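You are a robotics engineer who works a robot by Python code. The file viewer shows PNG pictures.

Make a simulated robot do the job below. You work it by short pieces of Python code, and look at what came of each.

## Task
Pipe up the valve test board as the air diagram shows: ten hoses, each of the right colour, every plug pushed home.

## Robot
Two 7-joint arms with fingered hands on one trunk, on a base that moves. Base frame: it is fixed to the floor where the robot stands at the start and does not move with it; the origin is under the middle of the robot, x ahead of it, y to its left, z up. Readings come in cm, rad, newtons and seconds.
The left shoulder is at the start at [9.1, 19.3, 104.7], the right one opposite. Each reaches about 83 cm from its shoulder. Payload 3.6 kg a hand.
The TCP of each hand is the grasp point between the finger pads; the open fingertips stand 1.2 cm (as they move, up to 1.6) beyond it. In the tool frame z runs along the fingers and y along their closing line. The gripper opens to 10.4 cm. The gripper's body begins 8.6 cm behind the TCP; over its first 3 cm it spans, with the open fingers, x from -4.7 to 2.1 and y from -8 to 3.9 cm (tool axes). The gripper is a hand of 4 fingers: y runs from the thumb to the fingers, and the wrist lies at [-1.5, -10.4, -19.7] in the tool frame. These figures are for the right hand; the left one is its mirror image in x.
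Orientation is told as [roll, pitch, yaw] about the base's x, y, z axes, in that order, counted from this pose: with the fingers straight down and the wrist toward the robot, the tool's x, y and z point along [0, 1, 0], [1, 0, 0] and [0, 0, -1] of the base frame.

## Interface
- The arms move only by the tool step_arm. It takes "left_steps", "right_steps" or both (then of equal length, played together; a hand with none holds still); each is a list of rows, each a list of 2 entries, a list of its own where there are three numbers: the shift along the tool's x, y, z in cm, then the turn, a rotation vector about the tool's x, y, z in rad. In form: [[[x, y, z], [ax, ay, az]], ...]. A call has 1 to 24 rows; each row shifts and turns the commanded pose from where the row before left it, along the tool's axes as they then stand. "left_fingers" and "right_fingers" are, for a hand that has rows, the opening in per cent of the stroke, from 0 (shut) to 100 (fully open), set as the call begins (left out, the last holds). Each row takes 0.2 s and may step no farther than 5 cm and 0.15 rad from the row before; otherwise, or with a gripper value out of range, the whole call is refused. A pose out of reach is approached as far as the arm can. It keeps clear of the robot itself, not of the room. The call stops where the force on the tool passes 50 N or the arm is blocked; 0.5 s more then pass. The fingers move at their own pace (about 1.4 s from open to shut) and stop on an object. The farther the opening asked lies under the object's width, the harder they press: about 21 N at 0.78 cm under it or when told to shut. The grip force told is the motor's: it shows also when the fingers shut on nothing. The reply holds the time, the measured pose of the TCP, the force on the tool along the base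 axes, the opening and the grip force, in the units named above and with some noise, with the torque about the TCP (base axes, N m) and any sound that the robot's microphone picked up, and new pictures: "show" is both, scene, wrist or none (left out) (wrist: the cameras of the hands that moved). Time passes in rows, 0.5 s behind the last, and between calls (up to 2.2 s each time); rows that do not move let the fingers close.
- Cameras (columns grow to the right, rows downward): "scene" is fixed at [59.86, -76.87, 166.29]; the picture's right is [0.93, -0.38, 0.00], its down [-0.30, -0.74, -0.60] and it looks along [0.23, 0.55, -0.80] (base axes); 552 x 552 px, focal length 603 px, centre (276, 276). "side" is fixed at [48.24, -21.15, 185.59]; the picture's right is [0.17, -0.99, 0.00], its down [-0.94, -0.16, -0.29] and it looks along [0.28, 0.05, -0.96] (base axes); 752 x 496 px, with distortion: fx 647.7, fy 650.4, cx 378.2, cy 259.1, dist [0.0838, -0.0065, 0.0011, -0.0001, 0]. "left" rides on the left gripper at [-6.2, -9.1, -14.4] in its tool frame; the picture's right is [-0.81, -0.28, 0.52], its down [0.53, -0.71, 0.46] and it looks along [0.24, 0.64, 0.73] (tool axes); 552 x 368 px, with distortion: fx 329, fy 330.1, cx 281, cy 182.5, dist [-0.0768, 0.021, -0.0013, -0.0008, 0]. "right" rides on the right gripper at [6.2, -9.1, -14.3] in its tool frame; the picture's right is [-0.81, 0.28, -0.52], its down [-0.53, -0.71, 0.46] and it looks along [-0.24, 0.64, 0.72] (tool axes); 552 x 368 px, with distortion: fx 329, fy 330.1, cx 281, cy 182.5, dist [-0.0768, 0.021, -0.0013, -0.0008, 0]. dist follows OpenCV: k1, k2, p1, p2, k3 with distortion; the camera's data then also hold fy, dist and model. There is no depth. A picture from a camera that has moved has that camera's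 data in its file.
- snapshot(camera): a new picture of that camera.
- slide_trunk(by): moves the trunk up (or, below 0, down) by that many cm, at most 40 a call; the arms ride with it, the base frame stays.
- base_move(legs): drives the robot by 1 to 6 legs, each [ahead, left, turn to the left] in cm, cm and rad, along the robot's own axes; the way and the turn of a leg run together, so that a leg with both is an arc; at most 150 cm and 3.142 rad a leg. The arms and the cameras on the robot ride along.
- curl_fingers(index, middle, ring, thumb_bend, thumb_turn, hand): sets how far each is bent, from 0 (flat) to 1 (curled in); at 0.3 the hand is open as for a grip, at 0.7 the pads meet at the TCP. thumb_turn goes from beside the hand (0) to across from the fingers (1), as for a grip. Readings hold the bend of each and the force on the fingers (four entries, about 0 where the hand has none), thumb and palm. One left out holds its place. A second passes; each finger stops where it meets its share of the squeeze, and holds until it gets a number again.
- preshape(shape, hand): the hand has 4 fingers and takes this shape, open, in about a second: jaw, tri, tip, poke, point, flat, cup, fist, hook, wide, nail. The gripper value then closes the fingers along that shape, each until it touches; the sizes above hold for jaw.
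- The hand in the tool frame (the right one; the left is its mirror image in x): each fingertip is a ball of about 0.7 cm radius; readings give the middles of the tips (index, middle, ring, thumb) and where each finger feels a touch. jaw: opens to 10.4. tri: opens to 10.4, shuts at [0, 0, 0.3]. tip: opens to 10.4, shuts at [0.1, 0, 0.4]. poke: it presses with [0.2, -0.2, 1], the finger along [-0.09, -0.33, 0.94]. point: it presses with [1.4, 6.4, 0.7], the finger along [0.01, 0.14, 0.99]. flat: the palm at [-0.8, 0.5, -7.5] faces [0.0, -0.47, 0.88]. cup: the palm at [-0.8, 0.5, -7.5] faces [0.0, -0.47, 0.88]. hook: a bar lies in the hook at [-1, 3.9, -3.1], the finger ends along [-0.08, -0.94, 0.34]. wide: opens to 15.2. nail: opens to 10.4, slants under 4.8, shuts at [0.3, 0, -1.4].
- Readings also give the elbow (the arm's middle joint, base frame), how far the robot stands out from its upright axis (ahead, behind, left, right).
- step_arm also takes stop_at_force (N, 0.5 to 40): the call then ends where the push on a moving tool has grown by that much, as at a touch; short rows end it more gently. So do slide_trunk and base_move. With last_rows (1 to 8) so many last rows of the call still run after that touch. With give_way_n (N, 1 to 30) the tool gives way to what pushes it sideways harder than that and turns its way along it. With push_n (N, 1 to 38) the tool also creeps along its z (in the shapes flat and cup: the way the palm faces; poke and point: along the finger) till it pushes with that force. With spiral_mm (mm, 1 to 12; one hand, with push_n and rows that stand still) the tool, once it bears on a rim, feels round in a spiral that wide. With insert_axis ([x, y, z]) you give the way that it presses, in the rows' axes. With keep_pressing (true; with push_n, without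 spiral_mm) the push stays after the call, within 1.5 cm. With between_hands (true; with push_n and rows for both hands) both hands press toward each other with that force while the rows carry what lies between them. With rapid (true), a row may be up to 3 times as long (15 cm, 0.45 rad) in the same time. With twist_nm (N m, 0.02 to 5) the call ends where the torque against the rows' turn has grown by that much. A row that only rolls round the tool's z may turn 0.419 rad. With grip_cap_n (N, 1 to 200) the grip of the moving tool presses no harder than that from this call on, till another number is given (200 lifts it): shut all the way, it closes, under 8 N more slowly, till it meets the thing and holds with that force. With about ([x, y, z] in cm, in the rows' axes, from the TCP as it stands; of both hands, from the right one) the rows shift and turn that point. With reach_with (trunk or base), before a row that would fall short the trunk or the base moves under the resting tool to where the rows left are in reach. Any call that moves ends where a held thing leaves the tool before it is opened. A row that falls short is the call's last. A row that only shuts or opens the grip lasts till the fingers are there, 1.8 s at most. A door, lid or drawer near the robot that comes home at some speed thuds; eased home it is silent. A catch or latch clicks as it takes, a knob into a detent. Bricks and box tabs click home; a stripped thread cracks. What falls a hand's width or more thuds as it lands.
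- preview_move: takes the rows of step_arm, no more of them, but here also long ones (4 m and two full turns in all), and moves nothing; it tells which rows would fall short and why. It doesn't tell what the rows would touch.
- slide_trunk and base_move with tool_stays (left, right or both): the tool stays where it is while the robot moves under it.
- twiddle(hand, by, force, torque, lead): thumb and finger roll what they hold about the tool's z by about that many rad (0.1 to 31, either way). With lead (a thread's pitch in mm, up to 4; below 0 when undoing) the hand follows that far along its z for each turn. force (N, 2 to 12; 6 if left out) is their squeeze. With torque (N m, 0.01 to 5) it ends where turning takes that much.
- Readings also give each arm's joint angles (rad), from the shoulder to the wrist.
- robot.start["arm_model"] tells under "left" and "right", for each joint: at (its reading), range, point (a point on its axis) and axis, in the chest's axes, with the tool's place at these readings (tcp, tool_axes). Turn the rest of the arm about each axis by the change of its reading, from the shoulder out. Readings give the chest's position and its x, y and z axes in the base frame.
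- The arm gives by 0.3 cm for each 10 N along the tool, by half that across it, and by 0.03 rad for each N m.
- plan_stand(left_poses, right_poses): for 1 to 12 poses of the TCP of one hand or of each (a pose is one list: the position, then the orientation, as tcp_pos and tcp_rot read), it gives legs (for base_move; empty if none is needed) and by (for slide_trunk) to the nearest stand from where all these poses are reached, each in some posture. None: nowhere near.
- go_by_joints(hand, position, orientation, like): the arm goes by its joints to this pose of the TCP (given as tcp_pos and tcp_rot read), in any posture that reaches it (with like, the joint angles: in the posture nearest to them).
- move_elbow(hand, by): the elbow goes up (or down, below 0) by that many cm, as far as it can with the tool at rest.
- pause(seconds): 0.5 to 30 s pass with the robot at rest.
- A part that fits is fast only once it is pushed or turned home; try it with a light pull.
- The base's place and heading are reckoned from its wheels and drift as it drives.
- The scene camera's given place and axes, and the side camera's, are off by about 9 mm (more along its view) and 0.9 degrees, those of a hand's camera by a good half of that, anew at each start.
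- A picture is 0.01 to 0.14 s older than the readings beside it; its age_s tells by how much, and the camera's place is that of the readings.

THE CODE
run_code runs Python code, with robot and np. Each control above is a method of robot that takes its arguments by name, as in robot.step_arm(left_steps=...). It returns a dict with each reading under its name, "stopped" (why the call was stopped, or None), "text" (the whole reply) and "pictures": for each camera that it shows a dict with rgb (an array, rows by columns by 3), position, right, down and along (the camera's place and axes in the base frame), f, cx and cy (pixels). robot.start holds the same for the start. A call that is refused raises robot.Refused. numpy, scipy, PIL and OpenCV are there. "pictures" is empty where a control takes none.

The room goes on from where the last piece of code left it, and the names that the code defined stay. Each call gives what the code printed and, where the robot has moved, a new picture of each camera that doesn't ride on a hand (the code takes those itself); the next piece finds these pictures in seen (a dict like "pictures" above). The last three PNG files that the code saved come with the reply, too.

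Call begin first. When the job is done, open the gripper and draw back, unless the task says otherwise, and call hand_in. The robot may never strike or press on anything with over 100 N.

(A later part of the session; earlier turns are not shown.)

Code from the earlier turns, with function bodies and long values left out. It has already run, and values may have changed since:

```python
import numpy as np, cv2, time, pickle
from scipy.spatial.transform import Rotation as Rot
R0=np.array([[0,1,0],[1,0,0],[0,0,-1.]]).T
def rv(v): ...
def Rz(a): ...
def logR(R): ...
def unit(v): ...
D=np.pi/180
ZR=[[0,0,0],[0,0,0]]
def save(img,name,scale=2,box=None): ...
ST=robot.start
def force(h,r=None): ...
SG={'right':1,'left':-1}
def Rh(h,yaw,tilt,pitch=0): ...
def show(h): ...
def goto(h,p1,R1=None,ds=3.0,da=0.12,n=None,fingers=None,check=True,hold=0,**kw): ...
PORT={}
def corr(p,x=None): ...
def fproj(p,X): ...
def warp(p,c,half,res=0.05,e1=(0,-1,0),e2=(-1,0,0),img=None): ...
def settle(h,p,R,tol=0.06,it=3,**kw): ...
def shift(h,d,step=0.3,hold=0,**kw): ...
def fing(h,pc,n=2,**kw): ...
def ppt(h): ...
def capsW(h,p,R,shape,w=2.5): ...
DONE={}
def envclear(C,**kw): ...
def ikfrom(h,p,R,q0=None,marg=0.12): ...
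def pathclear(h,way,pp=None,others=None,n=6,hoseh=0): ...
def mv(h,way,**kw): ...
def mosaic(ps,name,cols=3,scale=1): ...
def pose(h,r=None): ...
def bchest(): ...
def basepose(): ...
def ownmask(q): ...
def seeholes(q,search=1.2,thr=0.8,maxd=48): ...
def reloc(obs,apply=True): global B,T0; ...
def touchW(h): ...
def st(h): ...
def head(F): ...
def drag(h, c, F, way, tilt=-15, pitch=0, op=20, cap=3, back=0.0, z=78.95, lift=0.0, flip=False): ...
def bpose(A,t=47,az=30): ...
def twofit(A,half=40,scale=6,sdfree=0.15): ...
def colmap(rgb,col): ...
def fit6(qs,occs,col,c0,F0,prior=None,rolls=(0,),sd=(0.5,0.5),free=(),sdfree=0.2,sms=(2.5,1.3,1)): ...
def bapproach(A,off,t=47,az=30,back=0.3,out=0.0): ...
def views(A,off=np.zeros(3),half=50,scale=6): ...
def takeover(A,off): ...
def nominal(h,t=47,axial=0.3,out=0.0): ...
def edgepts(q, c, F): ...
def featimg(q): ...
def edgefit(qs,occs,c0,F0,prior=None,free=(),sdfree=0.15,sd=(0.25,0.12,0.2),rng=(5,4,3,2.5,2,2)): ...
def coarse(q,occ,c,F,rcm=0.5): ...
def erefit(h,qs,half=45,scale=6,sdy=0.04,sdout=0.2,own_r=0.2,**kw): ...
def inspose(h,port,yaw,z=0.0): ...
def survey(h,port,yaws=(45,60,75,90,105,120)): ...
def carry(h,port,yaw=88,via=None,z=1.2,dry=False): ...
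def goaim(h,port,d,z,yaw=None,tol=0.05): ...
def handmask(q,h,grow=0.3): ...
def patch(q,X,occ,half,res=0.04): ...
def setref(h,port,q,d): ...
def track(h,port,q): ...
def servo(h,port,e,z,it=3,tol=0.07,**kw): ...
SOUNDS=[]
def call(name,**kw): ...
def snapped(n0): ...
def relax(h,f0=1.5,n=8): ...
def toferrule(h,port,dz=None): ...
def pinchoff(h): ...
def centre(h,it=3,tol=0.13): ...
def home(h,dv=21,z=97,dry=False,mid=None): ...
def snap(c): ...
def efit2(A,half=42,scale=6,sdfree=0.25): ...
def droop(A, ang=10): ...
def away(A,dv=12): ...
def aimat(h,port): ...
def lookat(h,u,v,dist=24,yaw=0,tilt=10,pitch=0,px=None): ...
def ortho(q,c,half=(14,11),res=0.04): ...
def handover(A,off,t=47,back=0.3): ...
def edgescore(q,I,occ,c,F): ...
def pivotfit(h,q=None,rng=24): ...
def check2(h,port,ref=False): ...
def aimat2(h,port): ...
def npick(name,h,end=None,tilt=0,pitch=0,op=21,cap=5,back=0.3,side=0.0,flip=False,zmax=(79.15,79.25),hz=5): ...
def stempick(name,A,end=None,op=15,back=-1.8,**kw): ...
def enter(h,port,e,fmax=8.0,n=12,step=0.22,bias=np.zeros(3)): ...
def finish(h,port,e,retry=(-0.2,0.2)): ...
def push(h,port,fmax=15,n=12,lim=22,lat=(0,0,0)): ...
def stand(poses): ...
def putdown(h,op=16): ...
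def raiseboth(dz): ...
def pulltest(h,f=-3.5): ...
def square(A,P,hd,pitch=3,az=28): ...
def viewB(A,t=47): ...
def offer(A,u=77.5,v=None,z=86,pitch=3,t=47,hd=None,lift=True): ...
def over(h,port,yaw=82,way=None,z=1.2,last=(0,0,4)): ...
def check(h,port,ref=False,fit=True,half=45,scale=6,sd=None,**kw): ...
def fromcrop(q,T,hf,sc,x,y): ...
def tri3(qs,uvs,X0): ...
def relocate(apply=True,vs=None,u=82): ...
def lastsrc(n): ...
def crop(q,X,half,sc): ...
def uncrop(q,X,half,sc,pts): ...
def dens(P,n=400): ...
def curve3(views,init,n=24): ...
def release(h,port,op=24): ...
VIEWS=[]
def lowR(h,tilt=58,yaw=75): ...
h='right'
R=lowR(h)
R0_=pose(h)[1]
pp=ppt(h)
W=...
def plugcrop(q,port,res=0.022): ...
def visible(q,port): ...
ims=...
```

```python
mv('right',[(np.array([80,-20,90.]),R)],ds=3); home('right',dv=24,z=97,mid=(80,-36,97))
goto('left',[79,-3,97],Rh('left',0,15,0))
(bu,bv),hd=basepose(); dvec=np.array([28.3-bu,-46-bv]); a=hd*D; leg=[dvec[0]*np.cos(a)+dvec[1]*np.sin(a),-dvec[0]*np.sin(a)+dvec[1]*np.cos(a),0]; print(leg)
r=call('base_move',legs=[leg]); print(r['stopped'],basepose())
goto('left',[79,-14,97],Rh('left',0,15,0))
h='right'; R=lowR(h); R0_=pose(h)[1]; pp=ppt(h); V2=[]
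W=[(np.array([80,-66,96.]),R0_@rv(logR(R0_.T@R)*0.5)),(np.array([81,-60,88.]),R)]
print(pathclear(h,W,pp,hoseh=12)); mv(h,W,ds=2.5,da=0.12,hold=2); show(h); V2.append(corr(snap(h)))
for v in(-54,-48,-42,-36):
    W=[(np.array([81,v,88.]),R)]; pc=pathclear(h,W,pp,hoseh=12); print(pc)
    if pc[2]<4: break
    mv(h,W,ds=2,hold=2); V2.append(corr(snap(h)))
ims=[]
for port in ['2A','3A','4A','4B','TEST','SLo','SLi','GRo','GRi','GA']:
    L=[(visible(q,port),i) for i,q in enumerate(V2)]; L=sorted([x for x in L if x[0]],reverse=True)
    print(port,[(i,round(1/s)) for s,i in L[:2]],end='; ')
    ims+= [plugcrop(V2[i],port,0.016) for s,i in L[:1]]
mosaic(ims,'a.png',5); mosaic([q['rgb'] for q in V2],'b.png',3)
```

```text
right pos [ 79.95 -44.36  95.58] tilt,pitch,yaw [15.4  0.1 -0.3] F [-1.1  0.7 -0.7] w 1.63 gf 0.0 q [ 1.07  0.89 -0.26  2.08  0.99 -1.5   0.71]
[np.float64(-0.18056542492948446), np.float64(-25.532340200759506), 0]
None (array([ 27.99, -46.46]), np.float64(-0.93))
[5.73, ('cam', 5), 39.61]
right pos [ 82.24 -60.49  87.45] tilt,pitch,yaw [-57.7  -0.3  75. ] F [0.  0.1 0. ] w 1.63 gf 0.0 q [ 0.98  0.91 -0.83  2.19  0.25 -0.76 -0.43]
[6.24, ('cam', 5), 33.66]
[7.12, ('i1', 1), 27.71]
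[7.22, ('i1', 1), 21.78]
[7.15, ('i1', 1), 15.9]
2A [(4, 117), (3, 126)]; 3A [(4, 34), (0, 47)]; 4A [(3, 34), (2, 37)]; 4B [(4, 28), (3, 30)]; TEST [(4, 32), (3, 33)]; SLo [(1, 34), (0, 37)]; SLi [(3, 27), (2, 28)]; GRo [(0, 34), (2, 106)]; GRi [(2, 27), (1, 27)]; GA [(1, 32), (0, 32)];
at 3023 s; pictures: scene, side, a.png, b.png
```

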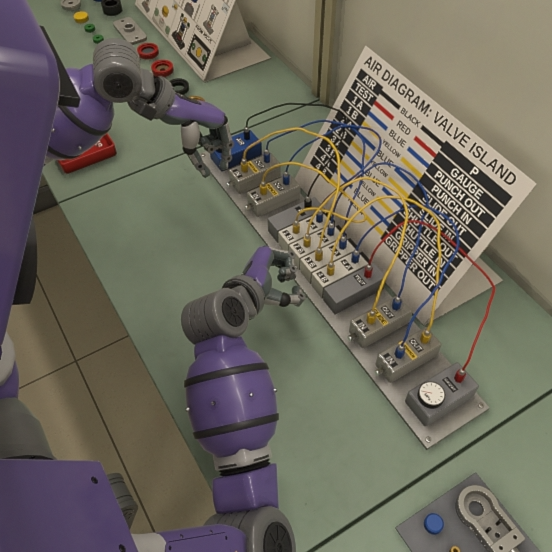

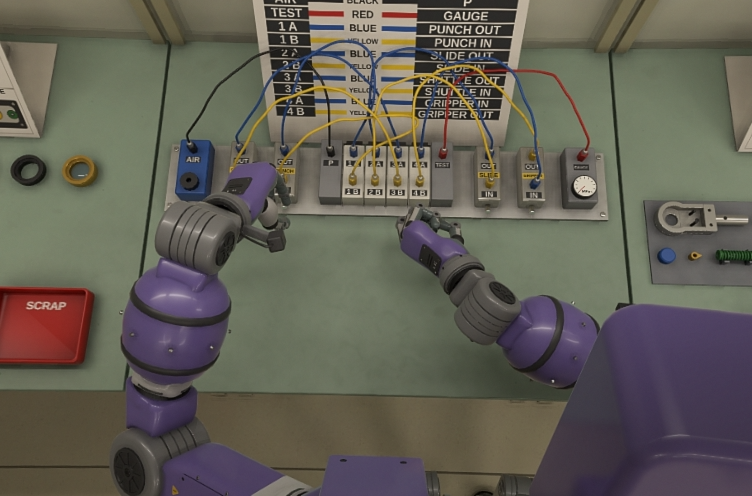

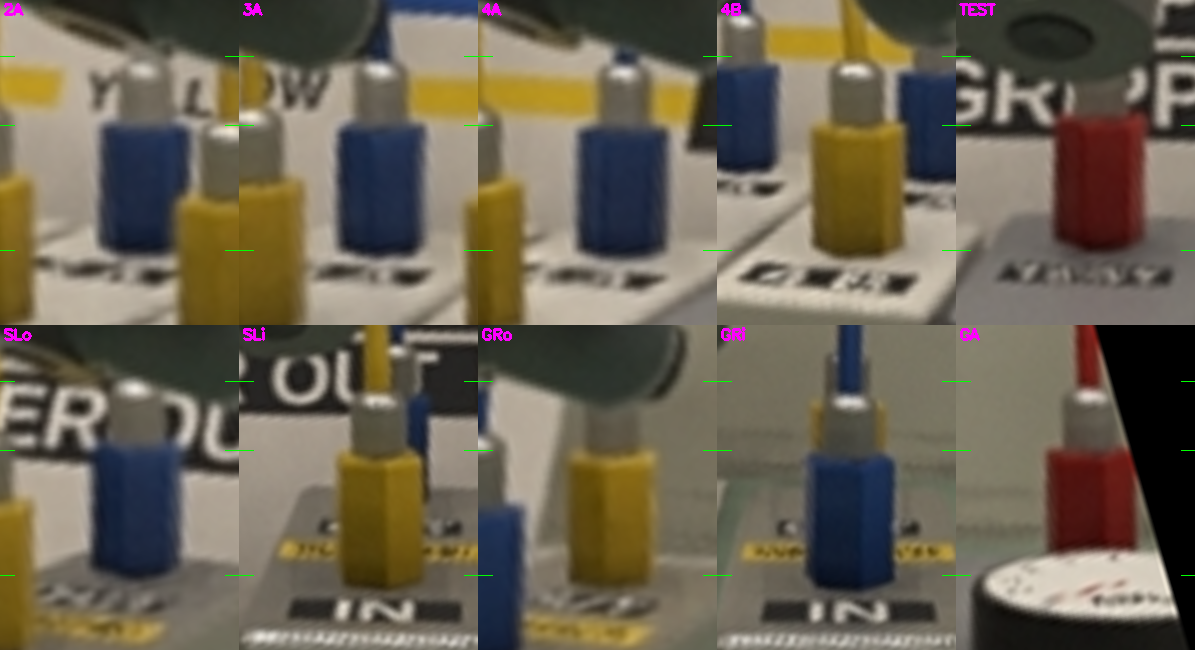

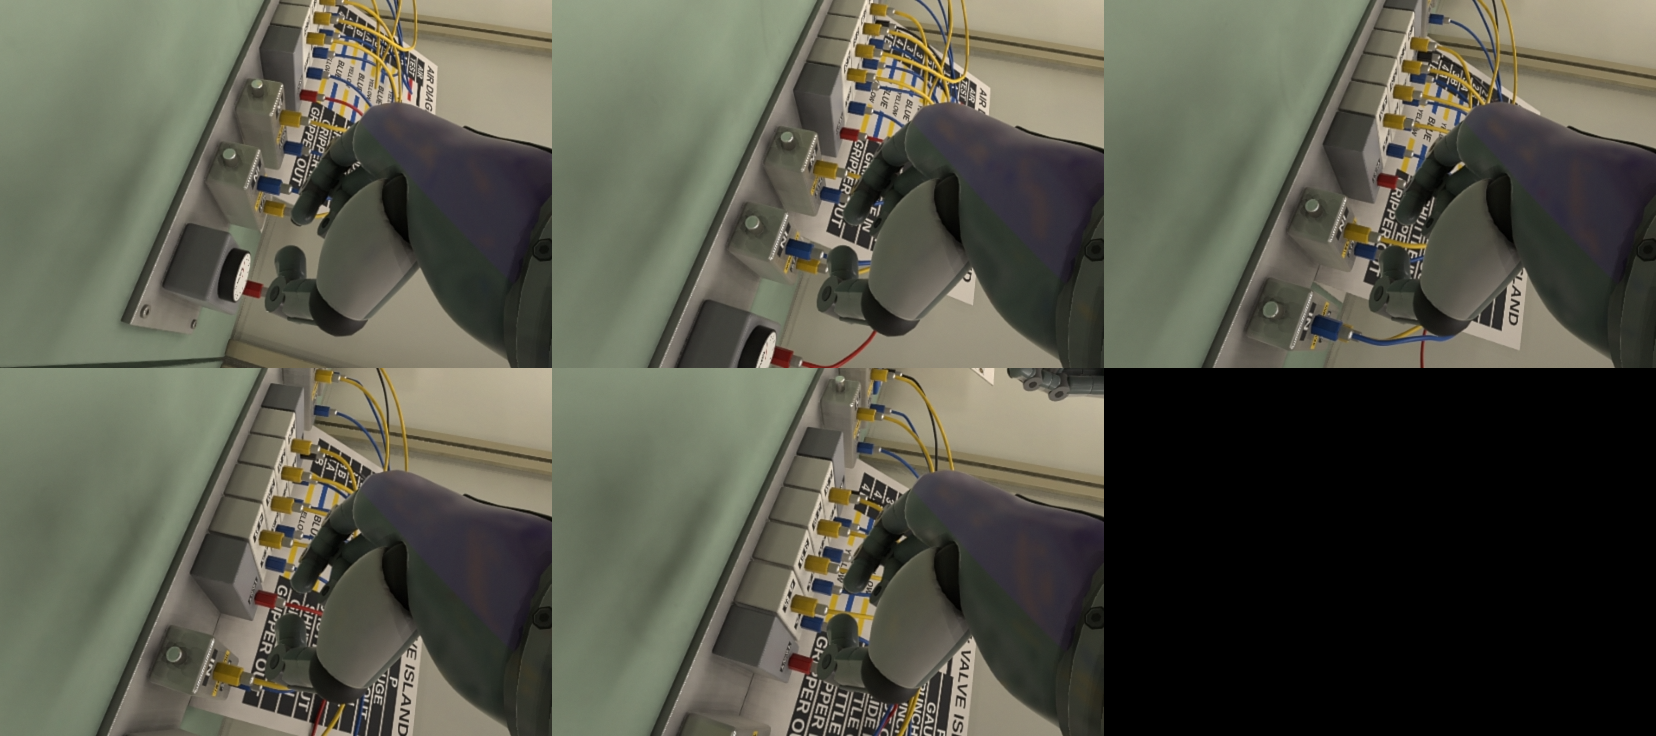

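```python
def plugdz(q,port,I,occ):
    X=PORT[port]; los=unit((X-q['position'])*[1,1,0]); e1=np.cross(los,[0,0,1.]); best=(-1,)
    for roll in(0,20,40):
        F=Rz(roll*D)@np.diag([1,-1,-1.])
        for ds in np.arange(-0.3,0.31,0.1):
            for dz in np.arange(-0.3,0.41,0.1):
                s=edgescore(q,I,occ,X+[0,0,1+dz]+ds*e1,F)
                if s>best[0]: best=(s,dz,ds,F)
    b0=best
    for ds in b0[2]+np.arange(-0.08,0.081,0.04):
        for dz in b0[1]+np.arange(-0.1,0.101,0.02):
            s=edgescore(q,I,occ,X+[0,0,1+dz]+ds*e1,b0[3])
            if s>best[0]: best=(s,dz,ds,b0[3])
    return best
ALL=VIEWS[5:]+V2; obs=[]; ports=list(PORT)
for i,q in enumerate(ALL):
    I=featimg(q); occ=handmask(q,'right').astype(np.uint8); row=[]
    for p in ports:
        s=visible(q,p)
        if s and 1/s<48:
            b=plugdz(q,p,I,occ); obs.append((i,p,b[1],b[0])); row.append('%s %.2f'%(p,b[1]))
    print(i,' | '.join(row))
A=np.zeros((len(obs)+len(ALL),len(ports)+len(ALL))); y=np.zeros(len(A))
for k,(i,p,dz,s) in enumerate(obs): A[k,ports.index(p)]=1; A[k,len(ports)+i]=1; y[k]=dz
for i in range(len(ALL)): A[len(obs)+i,len(ports)+i]=0.3
x=np.linalg.lstsq(A,y,rcond=None)[0]; print({p:round(v,2) for p,v in zip(ports,x)}); print('rms',np.sqrt(np.mean((A@x-y)[:len(obs)]**2)))
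```

```text
0 SHo -0.04 | SHi 0.24 | PUo 0.06 | PUi -0.10 | 1A -0.12 | 1B 0.00 | 2A -0.02 | 2B 0.02 | 3B 0.06 | 4B 0.04 | TEST 0.20
1 AIR -0.04 | SHo -0.10 | SHi -0.14 | PUo -0.10 | PUi -0.08 | P -0.10 | 1A -0.06 | 1B 0.06 | 2B 0.02 | 3B 0.12
2 AIR 0.14 | SHo -0.04 | SHi 0.02 | PUo 0.00 | PUi 0.14 | P 0.06 | 1B 0.10 | 2B 0.12
3 AIR 0.04 | SHo -0.12 | SHi 0.00 | PUi -0.08 | P -0.06
4 AIR 0.02 | SHi -0.04 | PUi 0.00
5 AIR 0.02 | SHi -0.04
6 3A -0.02 | 3B 0.06 | 4A -0.02 | 4B 0.14 | TEST 0.36 | SLo 0.04 | SLi -0.06 | GRo -0.04 | GRi -0.06 | GA 0.40
7 2B 0.14 | 3B 0.14 | 4A 0.00 | 4B 0.14 | TEST 0.28 | SLo 0.02 | SLi 0.02 | GRi -0.08 | GA 0.38
8 1B 0.06 | 2B 0.14 | 3B 0.00 | 4A -0.04 | 4B 0.14 | TEST -0.04 | SLi -0.12 | GRi -0.10
9 1B 0.06 | 2B -0.02 | 3B 0.06 | 4A -0.08 | 4B 0.06 | TEST 0.22 | SLi -0.10
10 PUo 0.10 | PUi 0.26 | 1B -0.08 | 2B 0.10 | 3A -0.02 | 3B 0.10 | 4B 0.14 | TEST 0.24
{'AIR': np.float64(0.07), 'SHo': np.float64(-0.06), 'SHi': np.float64(0.04), 'PUo': np.float64(0.0), 'PUi': np.float64(0.03), 'P': np.float64(-0.01), '1A': np.float64(-0.06), '1B': np.float64(0.03), '2A': np.float64(-0.02), '2B': np.float64(0.06), '3A': np.float64(-0.08), '3B': np.float64(0.06), '4A': np.float64(-0.07), '4B': np.float64(0.08), 'TEST': np.float64(0.18), 'SLo': np.float64(-0.04), 'SLi': np.float64(-0.1), 'GRo': np.float64(-0.11), 'GRi': np.float64(-0.12), 'GA': np.float64(0.32)}
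rms 0.06010332545593598
at 3023 s; pictures: none, as the robot has not moved
```

```python
h='right'
mv(h,[(np.array([80,-42,89.]),lowR(h,50,80))],ds=2,hold=1)
call('preshape',shape='tip',hand=h); fing(h,19,4,grip_cap_n=4); pp=ppt(h)+[0,0.08,0]
for port in('TEST','GA'):
    keep=DONE.pop(port)
    for yaw in(70,80,90,100,110):
        R=lowR(h,42,yaw); b=-unit(R[:,2]*[1,1,0]); out=[]
        for s,dz in((0,0),(2.6,2.0),(6.6,4)):
            P=PORT[port]+[0,0,2.6]+b*s+[0,0,dz]; C=capsW(h,P-R@pp,R,'tip',3.4); out+=[envclear(C)[0],envclear(C,hoseh=9)[0]]
        q=ikfrom(h,PORT[port]+[0,0,2.6]-R@pp,R); print(port,yaw,out,None if q is None else q.round(2))
    DONE[port]=keep
```

```text
TEST 70 [0.25, -1.55, 2.01, 0.44, 2.93, -0.52] [ 1.38  0.02 -0.91  1.3   0.3  -0.98 -0.52]
TEST 80 [0.41, -1.0, 2.43, -0.58, 3.18, 0.53] [ 1.42  0.09 -0.96  1.3   0.55 -0.89 -0.72]
TEST 90 [0.74, -0.72, 2.38, -0.56, 3.7, 1.65] [ 1.49  0.16 -1.02  1.26  0.85 -0.8  -0.97]
TEST 100 [1.03, 0.01, 2.53, 0.57, 4.4, 2.78] [ 1.56  0.19 -1.1   1.18  1.2  -0.75 -1.28]
TEST 110 [1.27, 0.88, 2.9, 0.67, 4.45, 1.55] [ 1.61  0.18 -1.12  1.05  1.52 -0.8  -1.65]
GA 70 [1.44, 1.44, 2.48, 1.28, 4.48, 1.96] [ 1.3   0.62 -0.81  1.59  0.78 -0.85 -0.78]
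GA 80 [1.65, 1.65, 2.48, 2.48, 4.48, 3.58] [ 1.37  0.68 -0.9   1.52  1.1  -0.76 -1.08]
GA 90 [1.83, 1.83, 2.48, 2.48, 4.48, 4.48] [ 1.45  0.71 -0.98  1.42  1.45 -0.75 -1.44]
GA 100 [1.73, 1.73, 2.5, 2.5, 4.49, 4.49] [ 1.49  0.69 -0.99  1.29  1.71 -0.85 -1.79]
GA 110 [1.56, 1.56, 2.58, 2.58, 4.58, 4.58] [ 1.54  0.63 -0.98  1.12  1.87 -1.02 -2.07]
at 3028 s; pictures: scene, side
```

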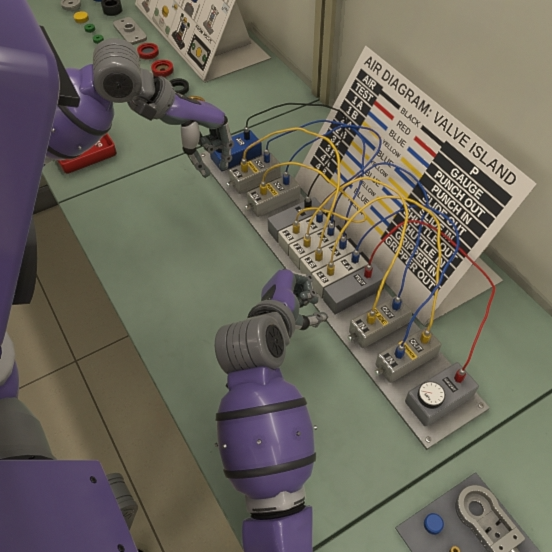

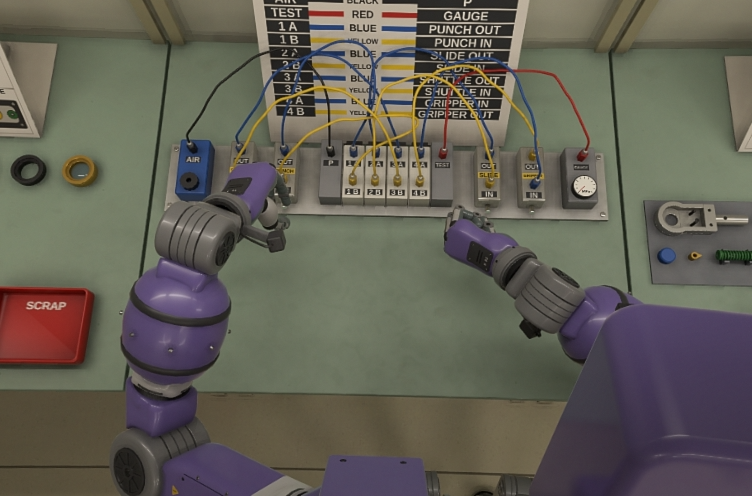

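```python
def repress(h,port,yaw,fmax=12):
    X=PORT[port]; R=lowR(h,42,yaw); b=-unit(R[:,2]*[1,1,0]); pp=ppt(h)+[0,0.08,0]; P=X+[0,0,2.6]
    mv(h,[(P+b*13+[0,0,4],R)],ds=2.5,da=0.1); mv(h,[(P+b*6.6+[0,0,3],R),(P+b*2.6+[0,0,1.5],R)],ds=1,hold=2,stop_at_force=4)
    settle(h,P+b*2.6+[0,0,1.5]-R@pp,R,tol=0.1,it=2); q=corr(snap(h)); ims=[plugcrop(q,port,0.014)]
    f=plugdz(q,port,featimg(q),handmask(q,h).astype(np.uint8)); los=unit((X-q['position'])*[1,1,0]); P=P+f[2]*np.cross(los,[0,0,1.]); print('before dz %.2f ds %.2f'%f[1:3])
    goto(h,P-R@pp,R,ds=0.5,hold=1,check=False,stop_at_force=3); settle(h,P-R@pp,R,tol=0.08,it=3)
    fing(h,0,5,grip_cap_n=4); st(h); centre(h); fing(h,0,2,grip_cap_n=9); q=corr(snap(h)); ims.append(plugcrop(q,port,0.014)); lat=np.zeros(3)
    for i in range(8):
        shift(h,lat+[0,0,-0.22],0.07,hold=2); st(h); F=force(h); lat=np.array([F[0],F[1],0])*0.03
        if F[2]>fmax: break
    q=corr(snap(h)); ims.append(plugcrop(q,port,0.014))
    relax(h); fing(h,19,3); mv(h,[(P+b*2.6+[0,0,1.5],R)],ds=0.6,hold=2,stop_at_force=4); settle(h,P+b*2.6+[0,0,1.5]-R@pp,R,tol=0.1,it=2)
    q=corr(snap(h)); ims.append(plugcrop(q,port,0.014)); print('after dz %.2f ds %.2f'%plugdz(q,port,featimg(q),handmask(q,h).astype(np.uint8))[1:3])
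    mv(h,[(P+b*6.6+[0,0,3],R),(P+b*14+[0,0,4],R)],ds=1.2,stop_at_force=4); show(h); return ims
ims=repress('right','TEST',101); mosaic(ims,'a.png',4); print(SOUNDS[-1])
```

```text
before dz 0.10 ds 0.20
   pp [ 95.14 -38.11  85.25] F [ 0.2 -0.2  0.7] w 0.43 ff 3.4 3.5 touch [ 94.95 -37.4   84.87] [ 95.18 -38.58  85.21]
   pinch off [-0.05 -0.01  0.  ] span 1.25
   pp [ 95.1  -38.07  85.19] F [0.3 0.4 4.2] w 0.28 ff 8.7 9.0 touch [ 94.83 -37.47  84.89] [ 95.18 -38.45  85.09]
   pp [ 95.18 -37.93  85.18] F [1.1 0.9 7.3] w 0.26 ff 10.7 9.1 touch [ 94.96 -37.32  84.86] [ 95.26 -38.4   85.14]
   pp [ 95.12 -38.02  85.09] F [0.6 0.7 9.1] w 0.26 ff 11.0 10.5 touch [ 94.87 -37.4   84.8 ] [ 95.2  -38.45  84.95]
   pp [ 95.27 -37.95  85.05] F [ 1.2  0.5 10.9] w 0.4 ff 12.4 10.8 touch [ 94.99 -37.33  84.71] [ 95.3  -38.35  85.02]
   pp [ 95.29 -37.93  85.05] F [ 0.4 -0.8 14.2] w 0.3 ff 11.9 11.8 touch [ 94.99 -37.22  84.66] [ 95.32 -38.42  85.  ]
after dz -0.10 ds 0.20
right pos [ 81.29 -40.66  89.7 ] tilt,pitch,yaw [-41.9   0.  101.1] F [ 0.3 -0.2 -0.7] w 1.79 gf 0.1 q [ 1.35  0.44 -0.98  1.92  0.88 -1.02 -0.86]
(2960.8, 'heard: snap')
at 3060 s; pictures: scene, side, a.png
```

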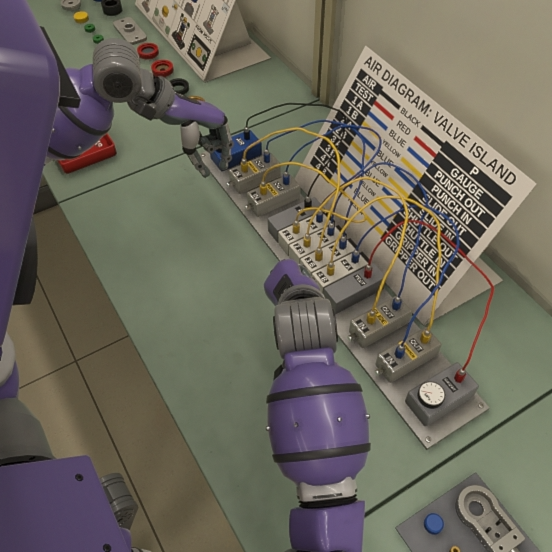

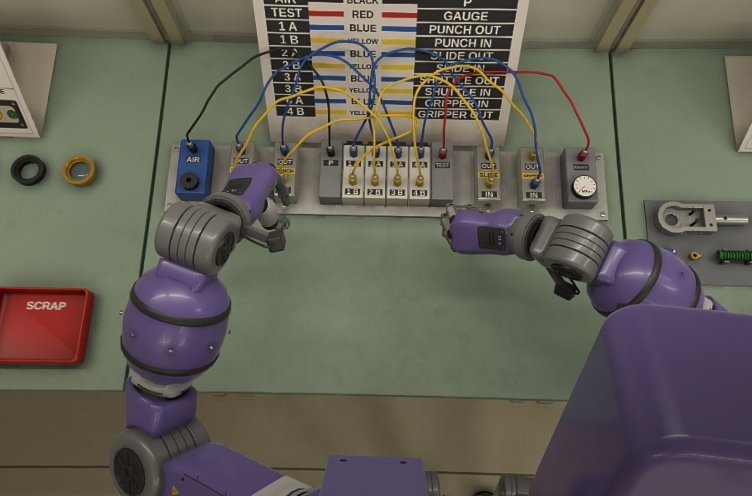

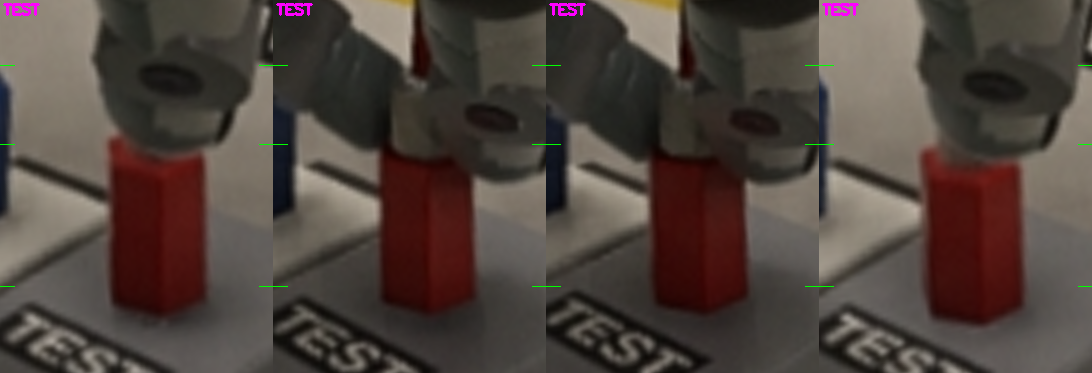

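```python
mv('right',[(np.array([80,-52,91.]),lowR('right',42,88))],ds=2,da=0.08)
ims=repress('right','GA',82); mosaic(ims,'a.png',4); print(SOUNDS[-1])
```

```text
before dz -0.08 ds 0.30
   pp [ 95.05 -61.83  85.29] F [0.4 0.2 0.3] w 0.41 ff 4.5 4.1 touch [ 95.26 -61.22  85.06] [ 94.83 -62.2   85.3 ]
   pinch off [-0.02  0.    0.  ] span 1.10
   pp [ 95.03 -61.78  85.16] F [0.8 0.3 3.1] w 0.2 ff 9.9 8.5 touch [ 95.04 -61.15  85.09] [ 94.91 -62.08  85.27]
   pp [ 95.12 -61.8   85.07] F [0.5 0.2 5.1] w 0.21 ff 11.2 8.3 touch [ 95.22 -61.31  84.85] [ 94.95 -62.12  85.19]
   pp [ 95.21 -61.74  85.07] F [0.5 0.6 8.2] w 0.21 ff 12.2 8.3 touch [ 95.28 -61.23  84.81] [ 95.02 -62.03  85.15]
   pp [ 95.3  -61.76  85.01] F [0.3 1.2 9.7] w 0.18 ff 12.3 8.7 touch [ 95.27 -61.21  84.76] [ 94.98 -62.1   85.13]
   pp [ 95.17 -61.71  85.07] F [ 0.  -0.1 12.4] w 0.13 ff 13.4 9.0 touch [ 95.26 -61.1   84.74] [ 95.01 -62.04  85.17]
after dz -0.08 ds 0.26
right pos [ 81.   -59.78  89.43] tilt,pitch,yaw [-41.8  -0.1  82.1] F [-0.2 -0.1  0.1] w 1.98 gf 0.0 q [ 1.13  0.93 -0.76  2.15  0.89 -0.91 -0.7 ]
(2960.8, 'heard: snap')
at 3093 s; pictures: scene, side, a.png
```

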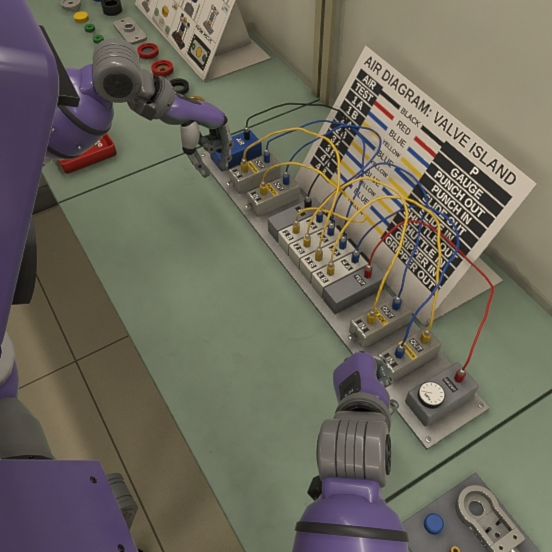

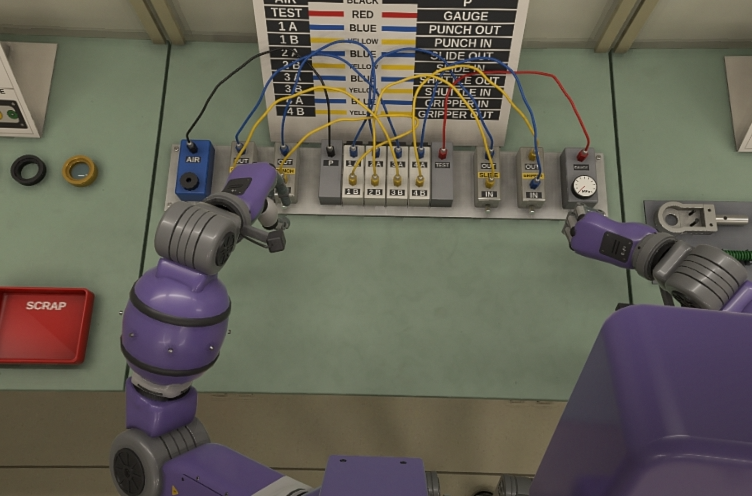

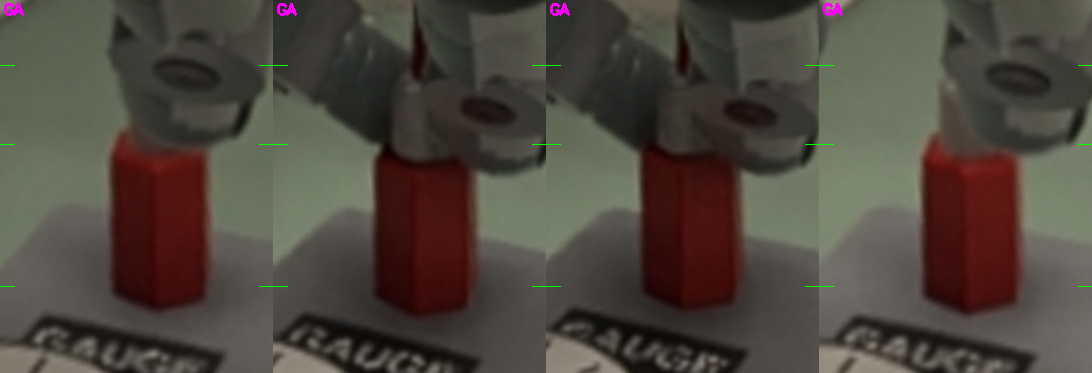

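```python
home('right',dv=24,z=100,mid=(80,-66,96))
goto('left',[78,-23,100],Rh('left',0,15,0))
for h in('left','right'): call('preshape',shape='jaw',hand=h)
call('step_arm',left_steps=[ZR]*7,right_steps=[ZR]*7,left_fingers=100,right_fingers=100)
r=call('base_move',legs=[[-22,0,0]]); print(r['stopped'],basepose(),ST['robot x, y, heading'])
call('pause',seconds=5); show('left'); show('right'); print(SOUNDS[-2:])
qs=snap('side'); qc=snap('scene'); S=robot.start['pictures']; print(S.keys())
mosaic([S['side']['rgb'],qs['rgb']],'a.png',2); mosaic([cv2.resize(x,None,fx=1.5,fy=1.5,interpolation=cv2.INTER_CUBIC) for x in(S['scene']['rgb'],qc['rgb'])],'b.png',2)
save(cv2.resize(qs['rgb'][0:235,150:630],None,fx=3.4,fy=3.4,interpolation=cv2.INTER_CUBIC),'c.png',1)
```

```text
right pos [ 80.17 -70.6  100.28] tilt,pitch,yaw [15.2 -0.3 -0. ] F [0.2 0.2 0.6] w 1.98 gf 0.1 q [ 1.24  0.95 -0.32  2.06  1.09 -1.55  0.73]
None (array([  6.53, -46.21]), np.float64(-0.99)) [12.87, -44.77, 0.12]
left pos [ 56.21 -23.12 100.23] tilt,pitch,yaw [-15.1   0.2  -0.3] F [ 0.  -0.  -0.1] w 10.27 gf 0.1 q [ 1.12  0.89 -0.15  2.16  1.05 -1.67  0.74]
right pos [ 57.91 -70.51 100.28] tilt,pitch,yaw [15.  -0.1 -0.2] F [-0.1 -0.  -0.1] w 9.56 gf 0.1 q [ 1.25  0.95 -0.32  2.05  1.1  -1.55  0.73]
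[(2866.8, 'heard: snap'), (2960.8, 'heard: snap')]
dict_keys(['scene', 'right', 'left', 'side'])
at 3109 s; pictures: scene, side, a.png, b.png, c.png
```

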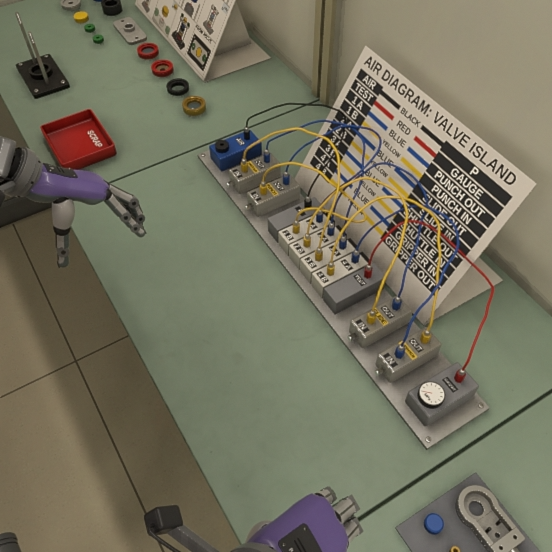

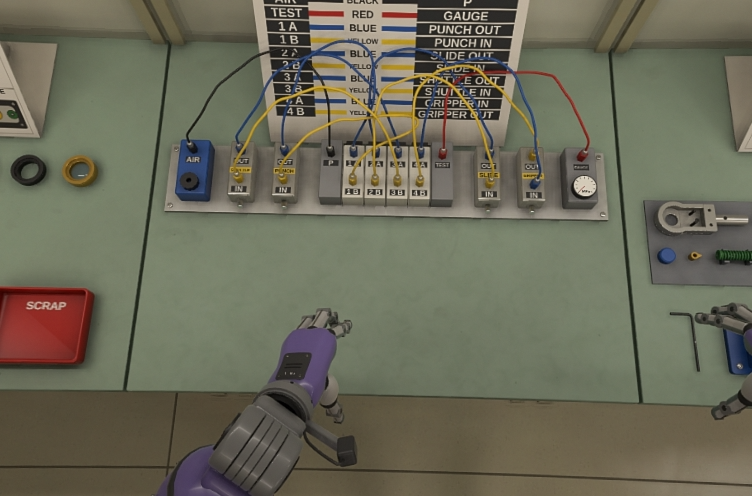

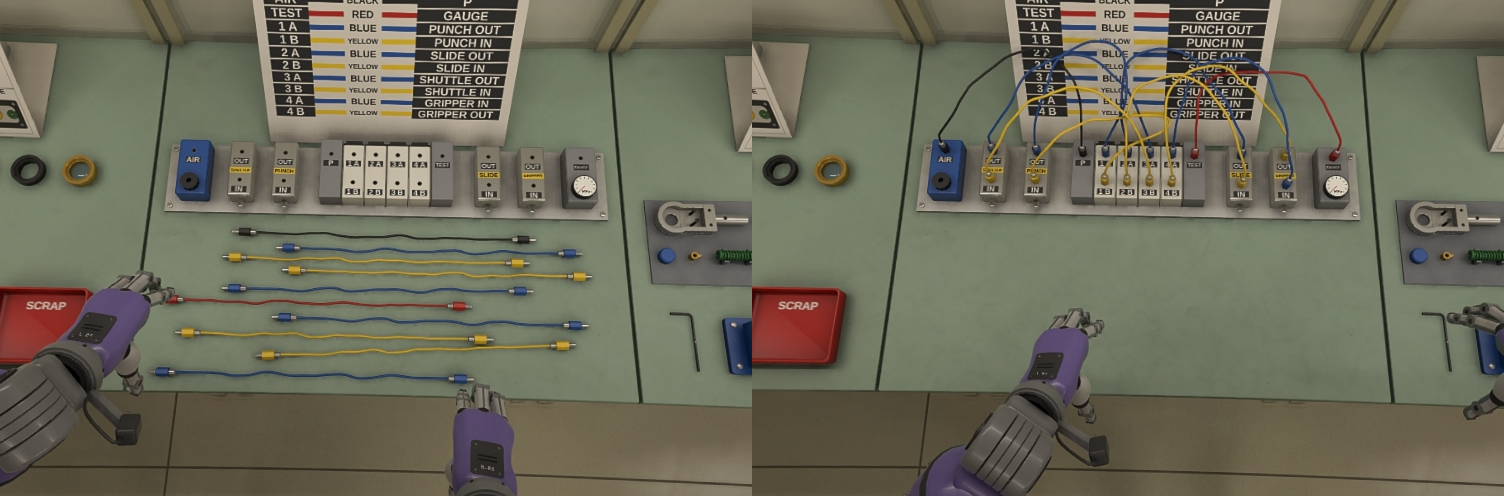

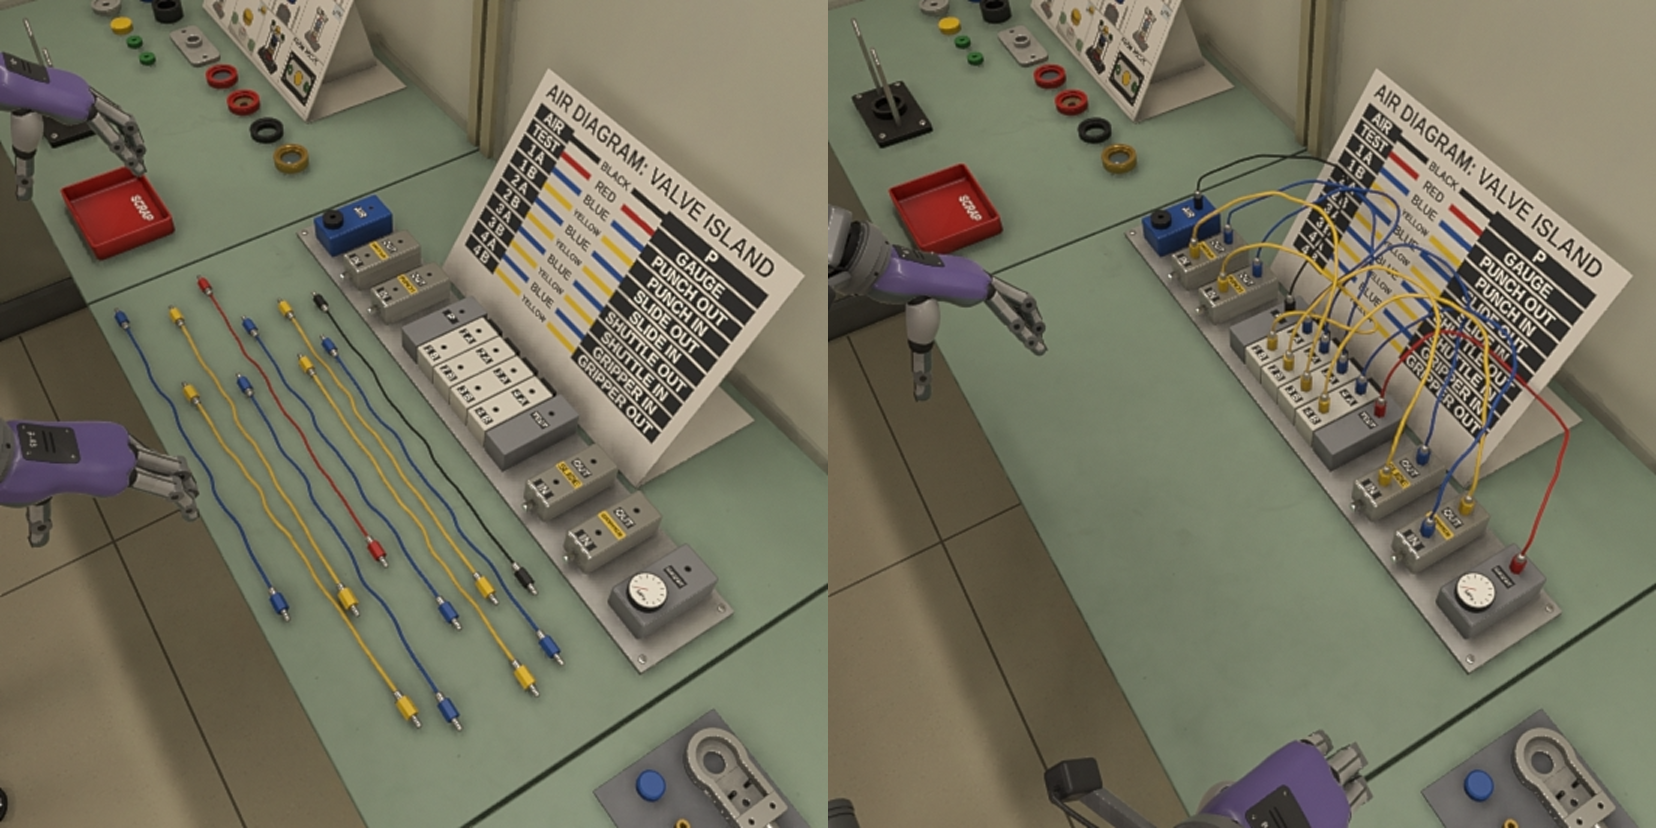

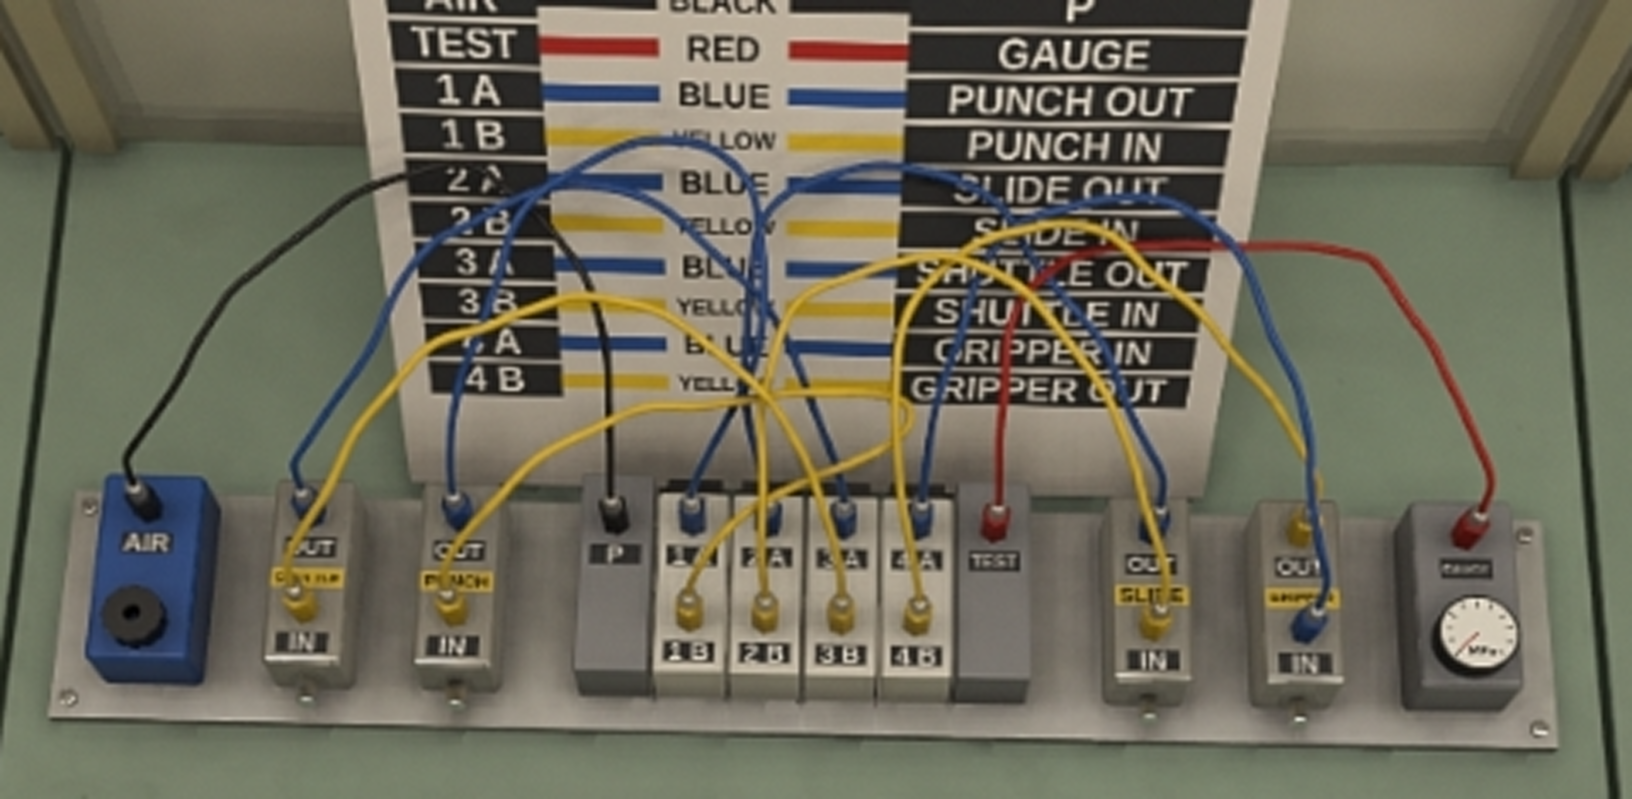

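Request:
hand_in()

```text
Handed in.
```

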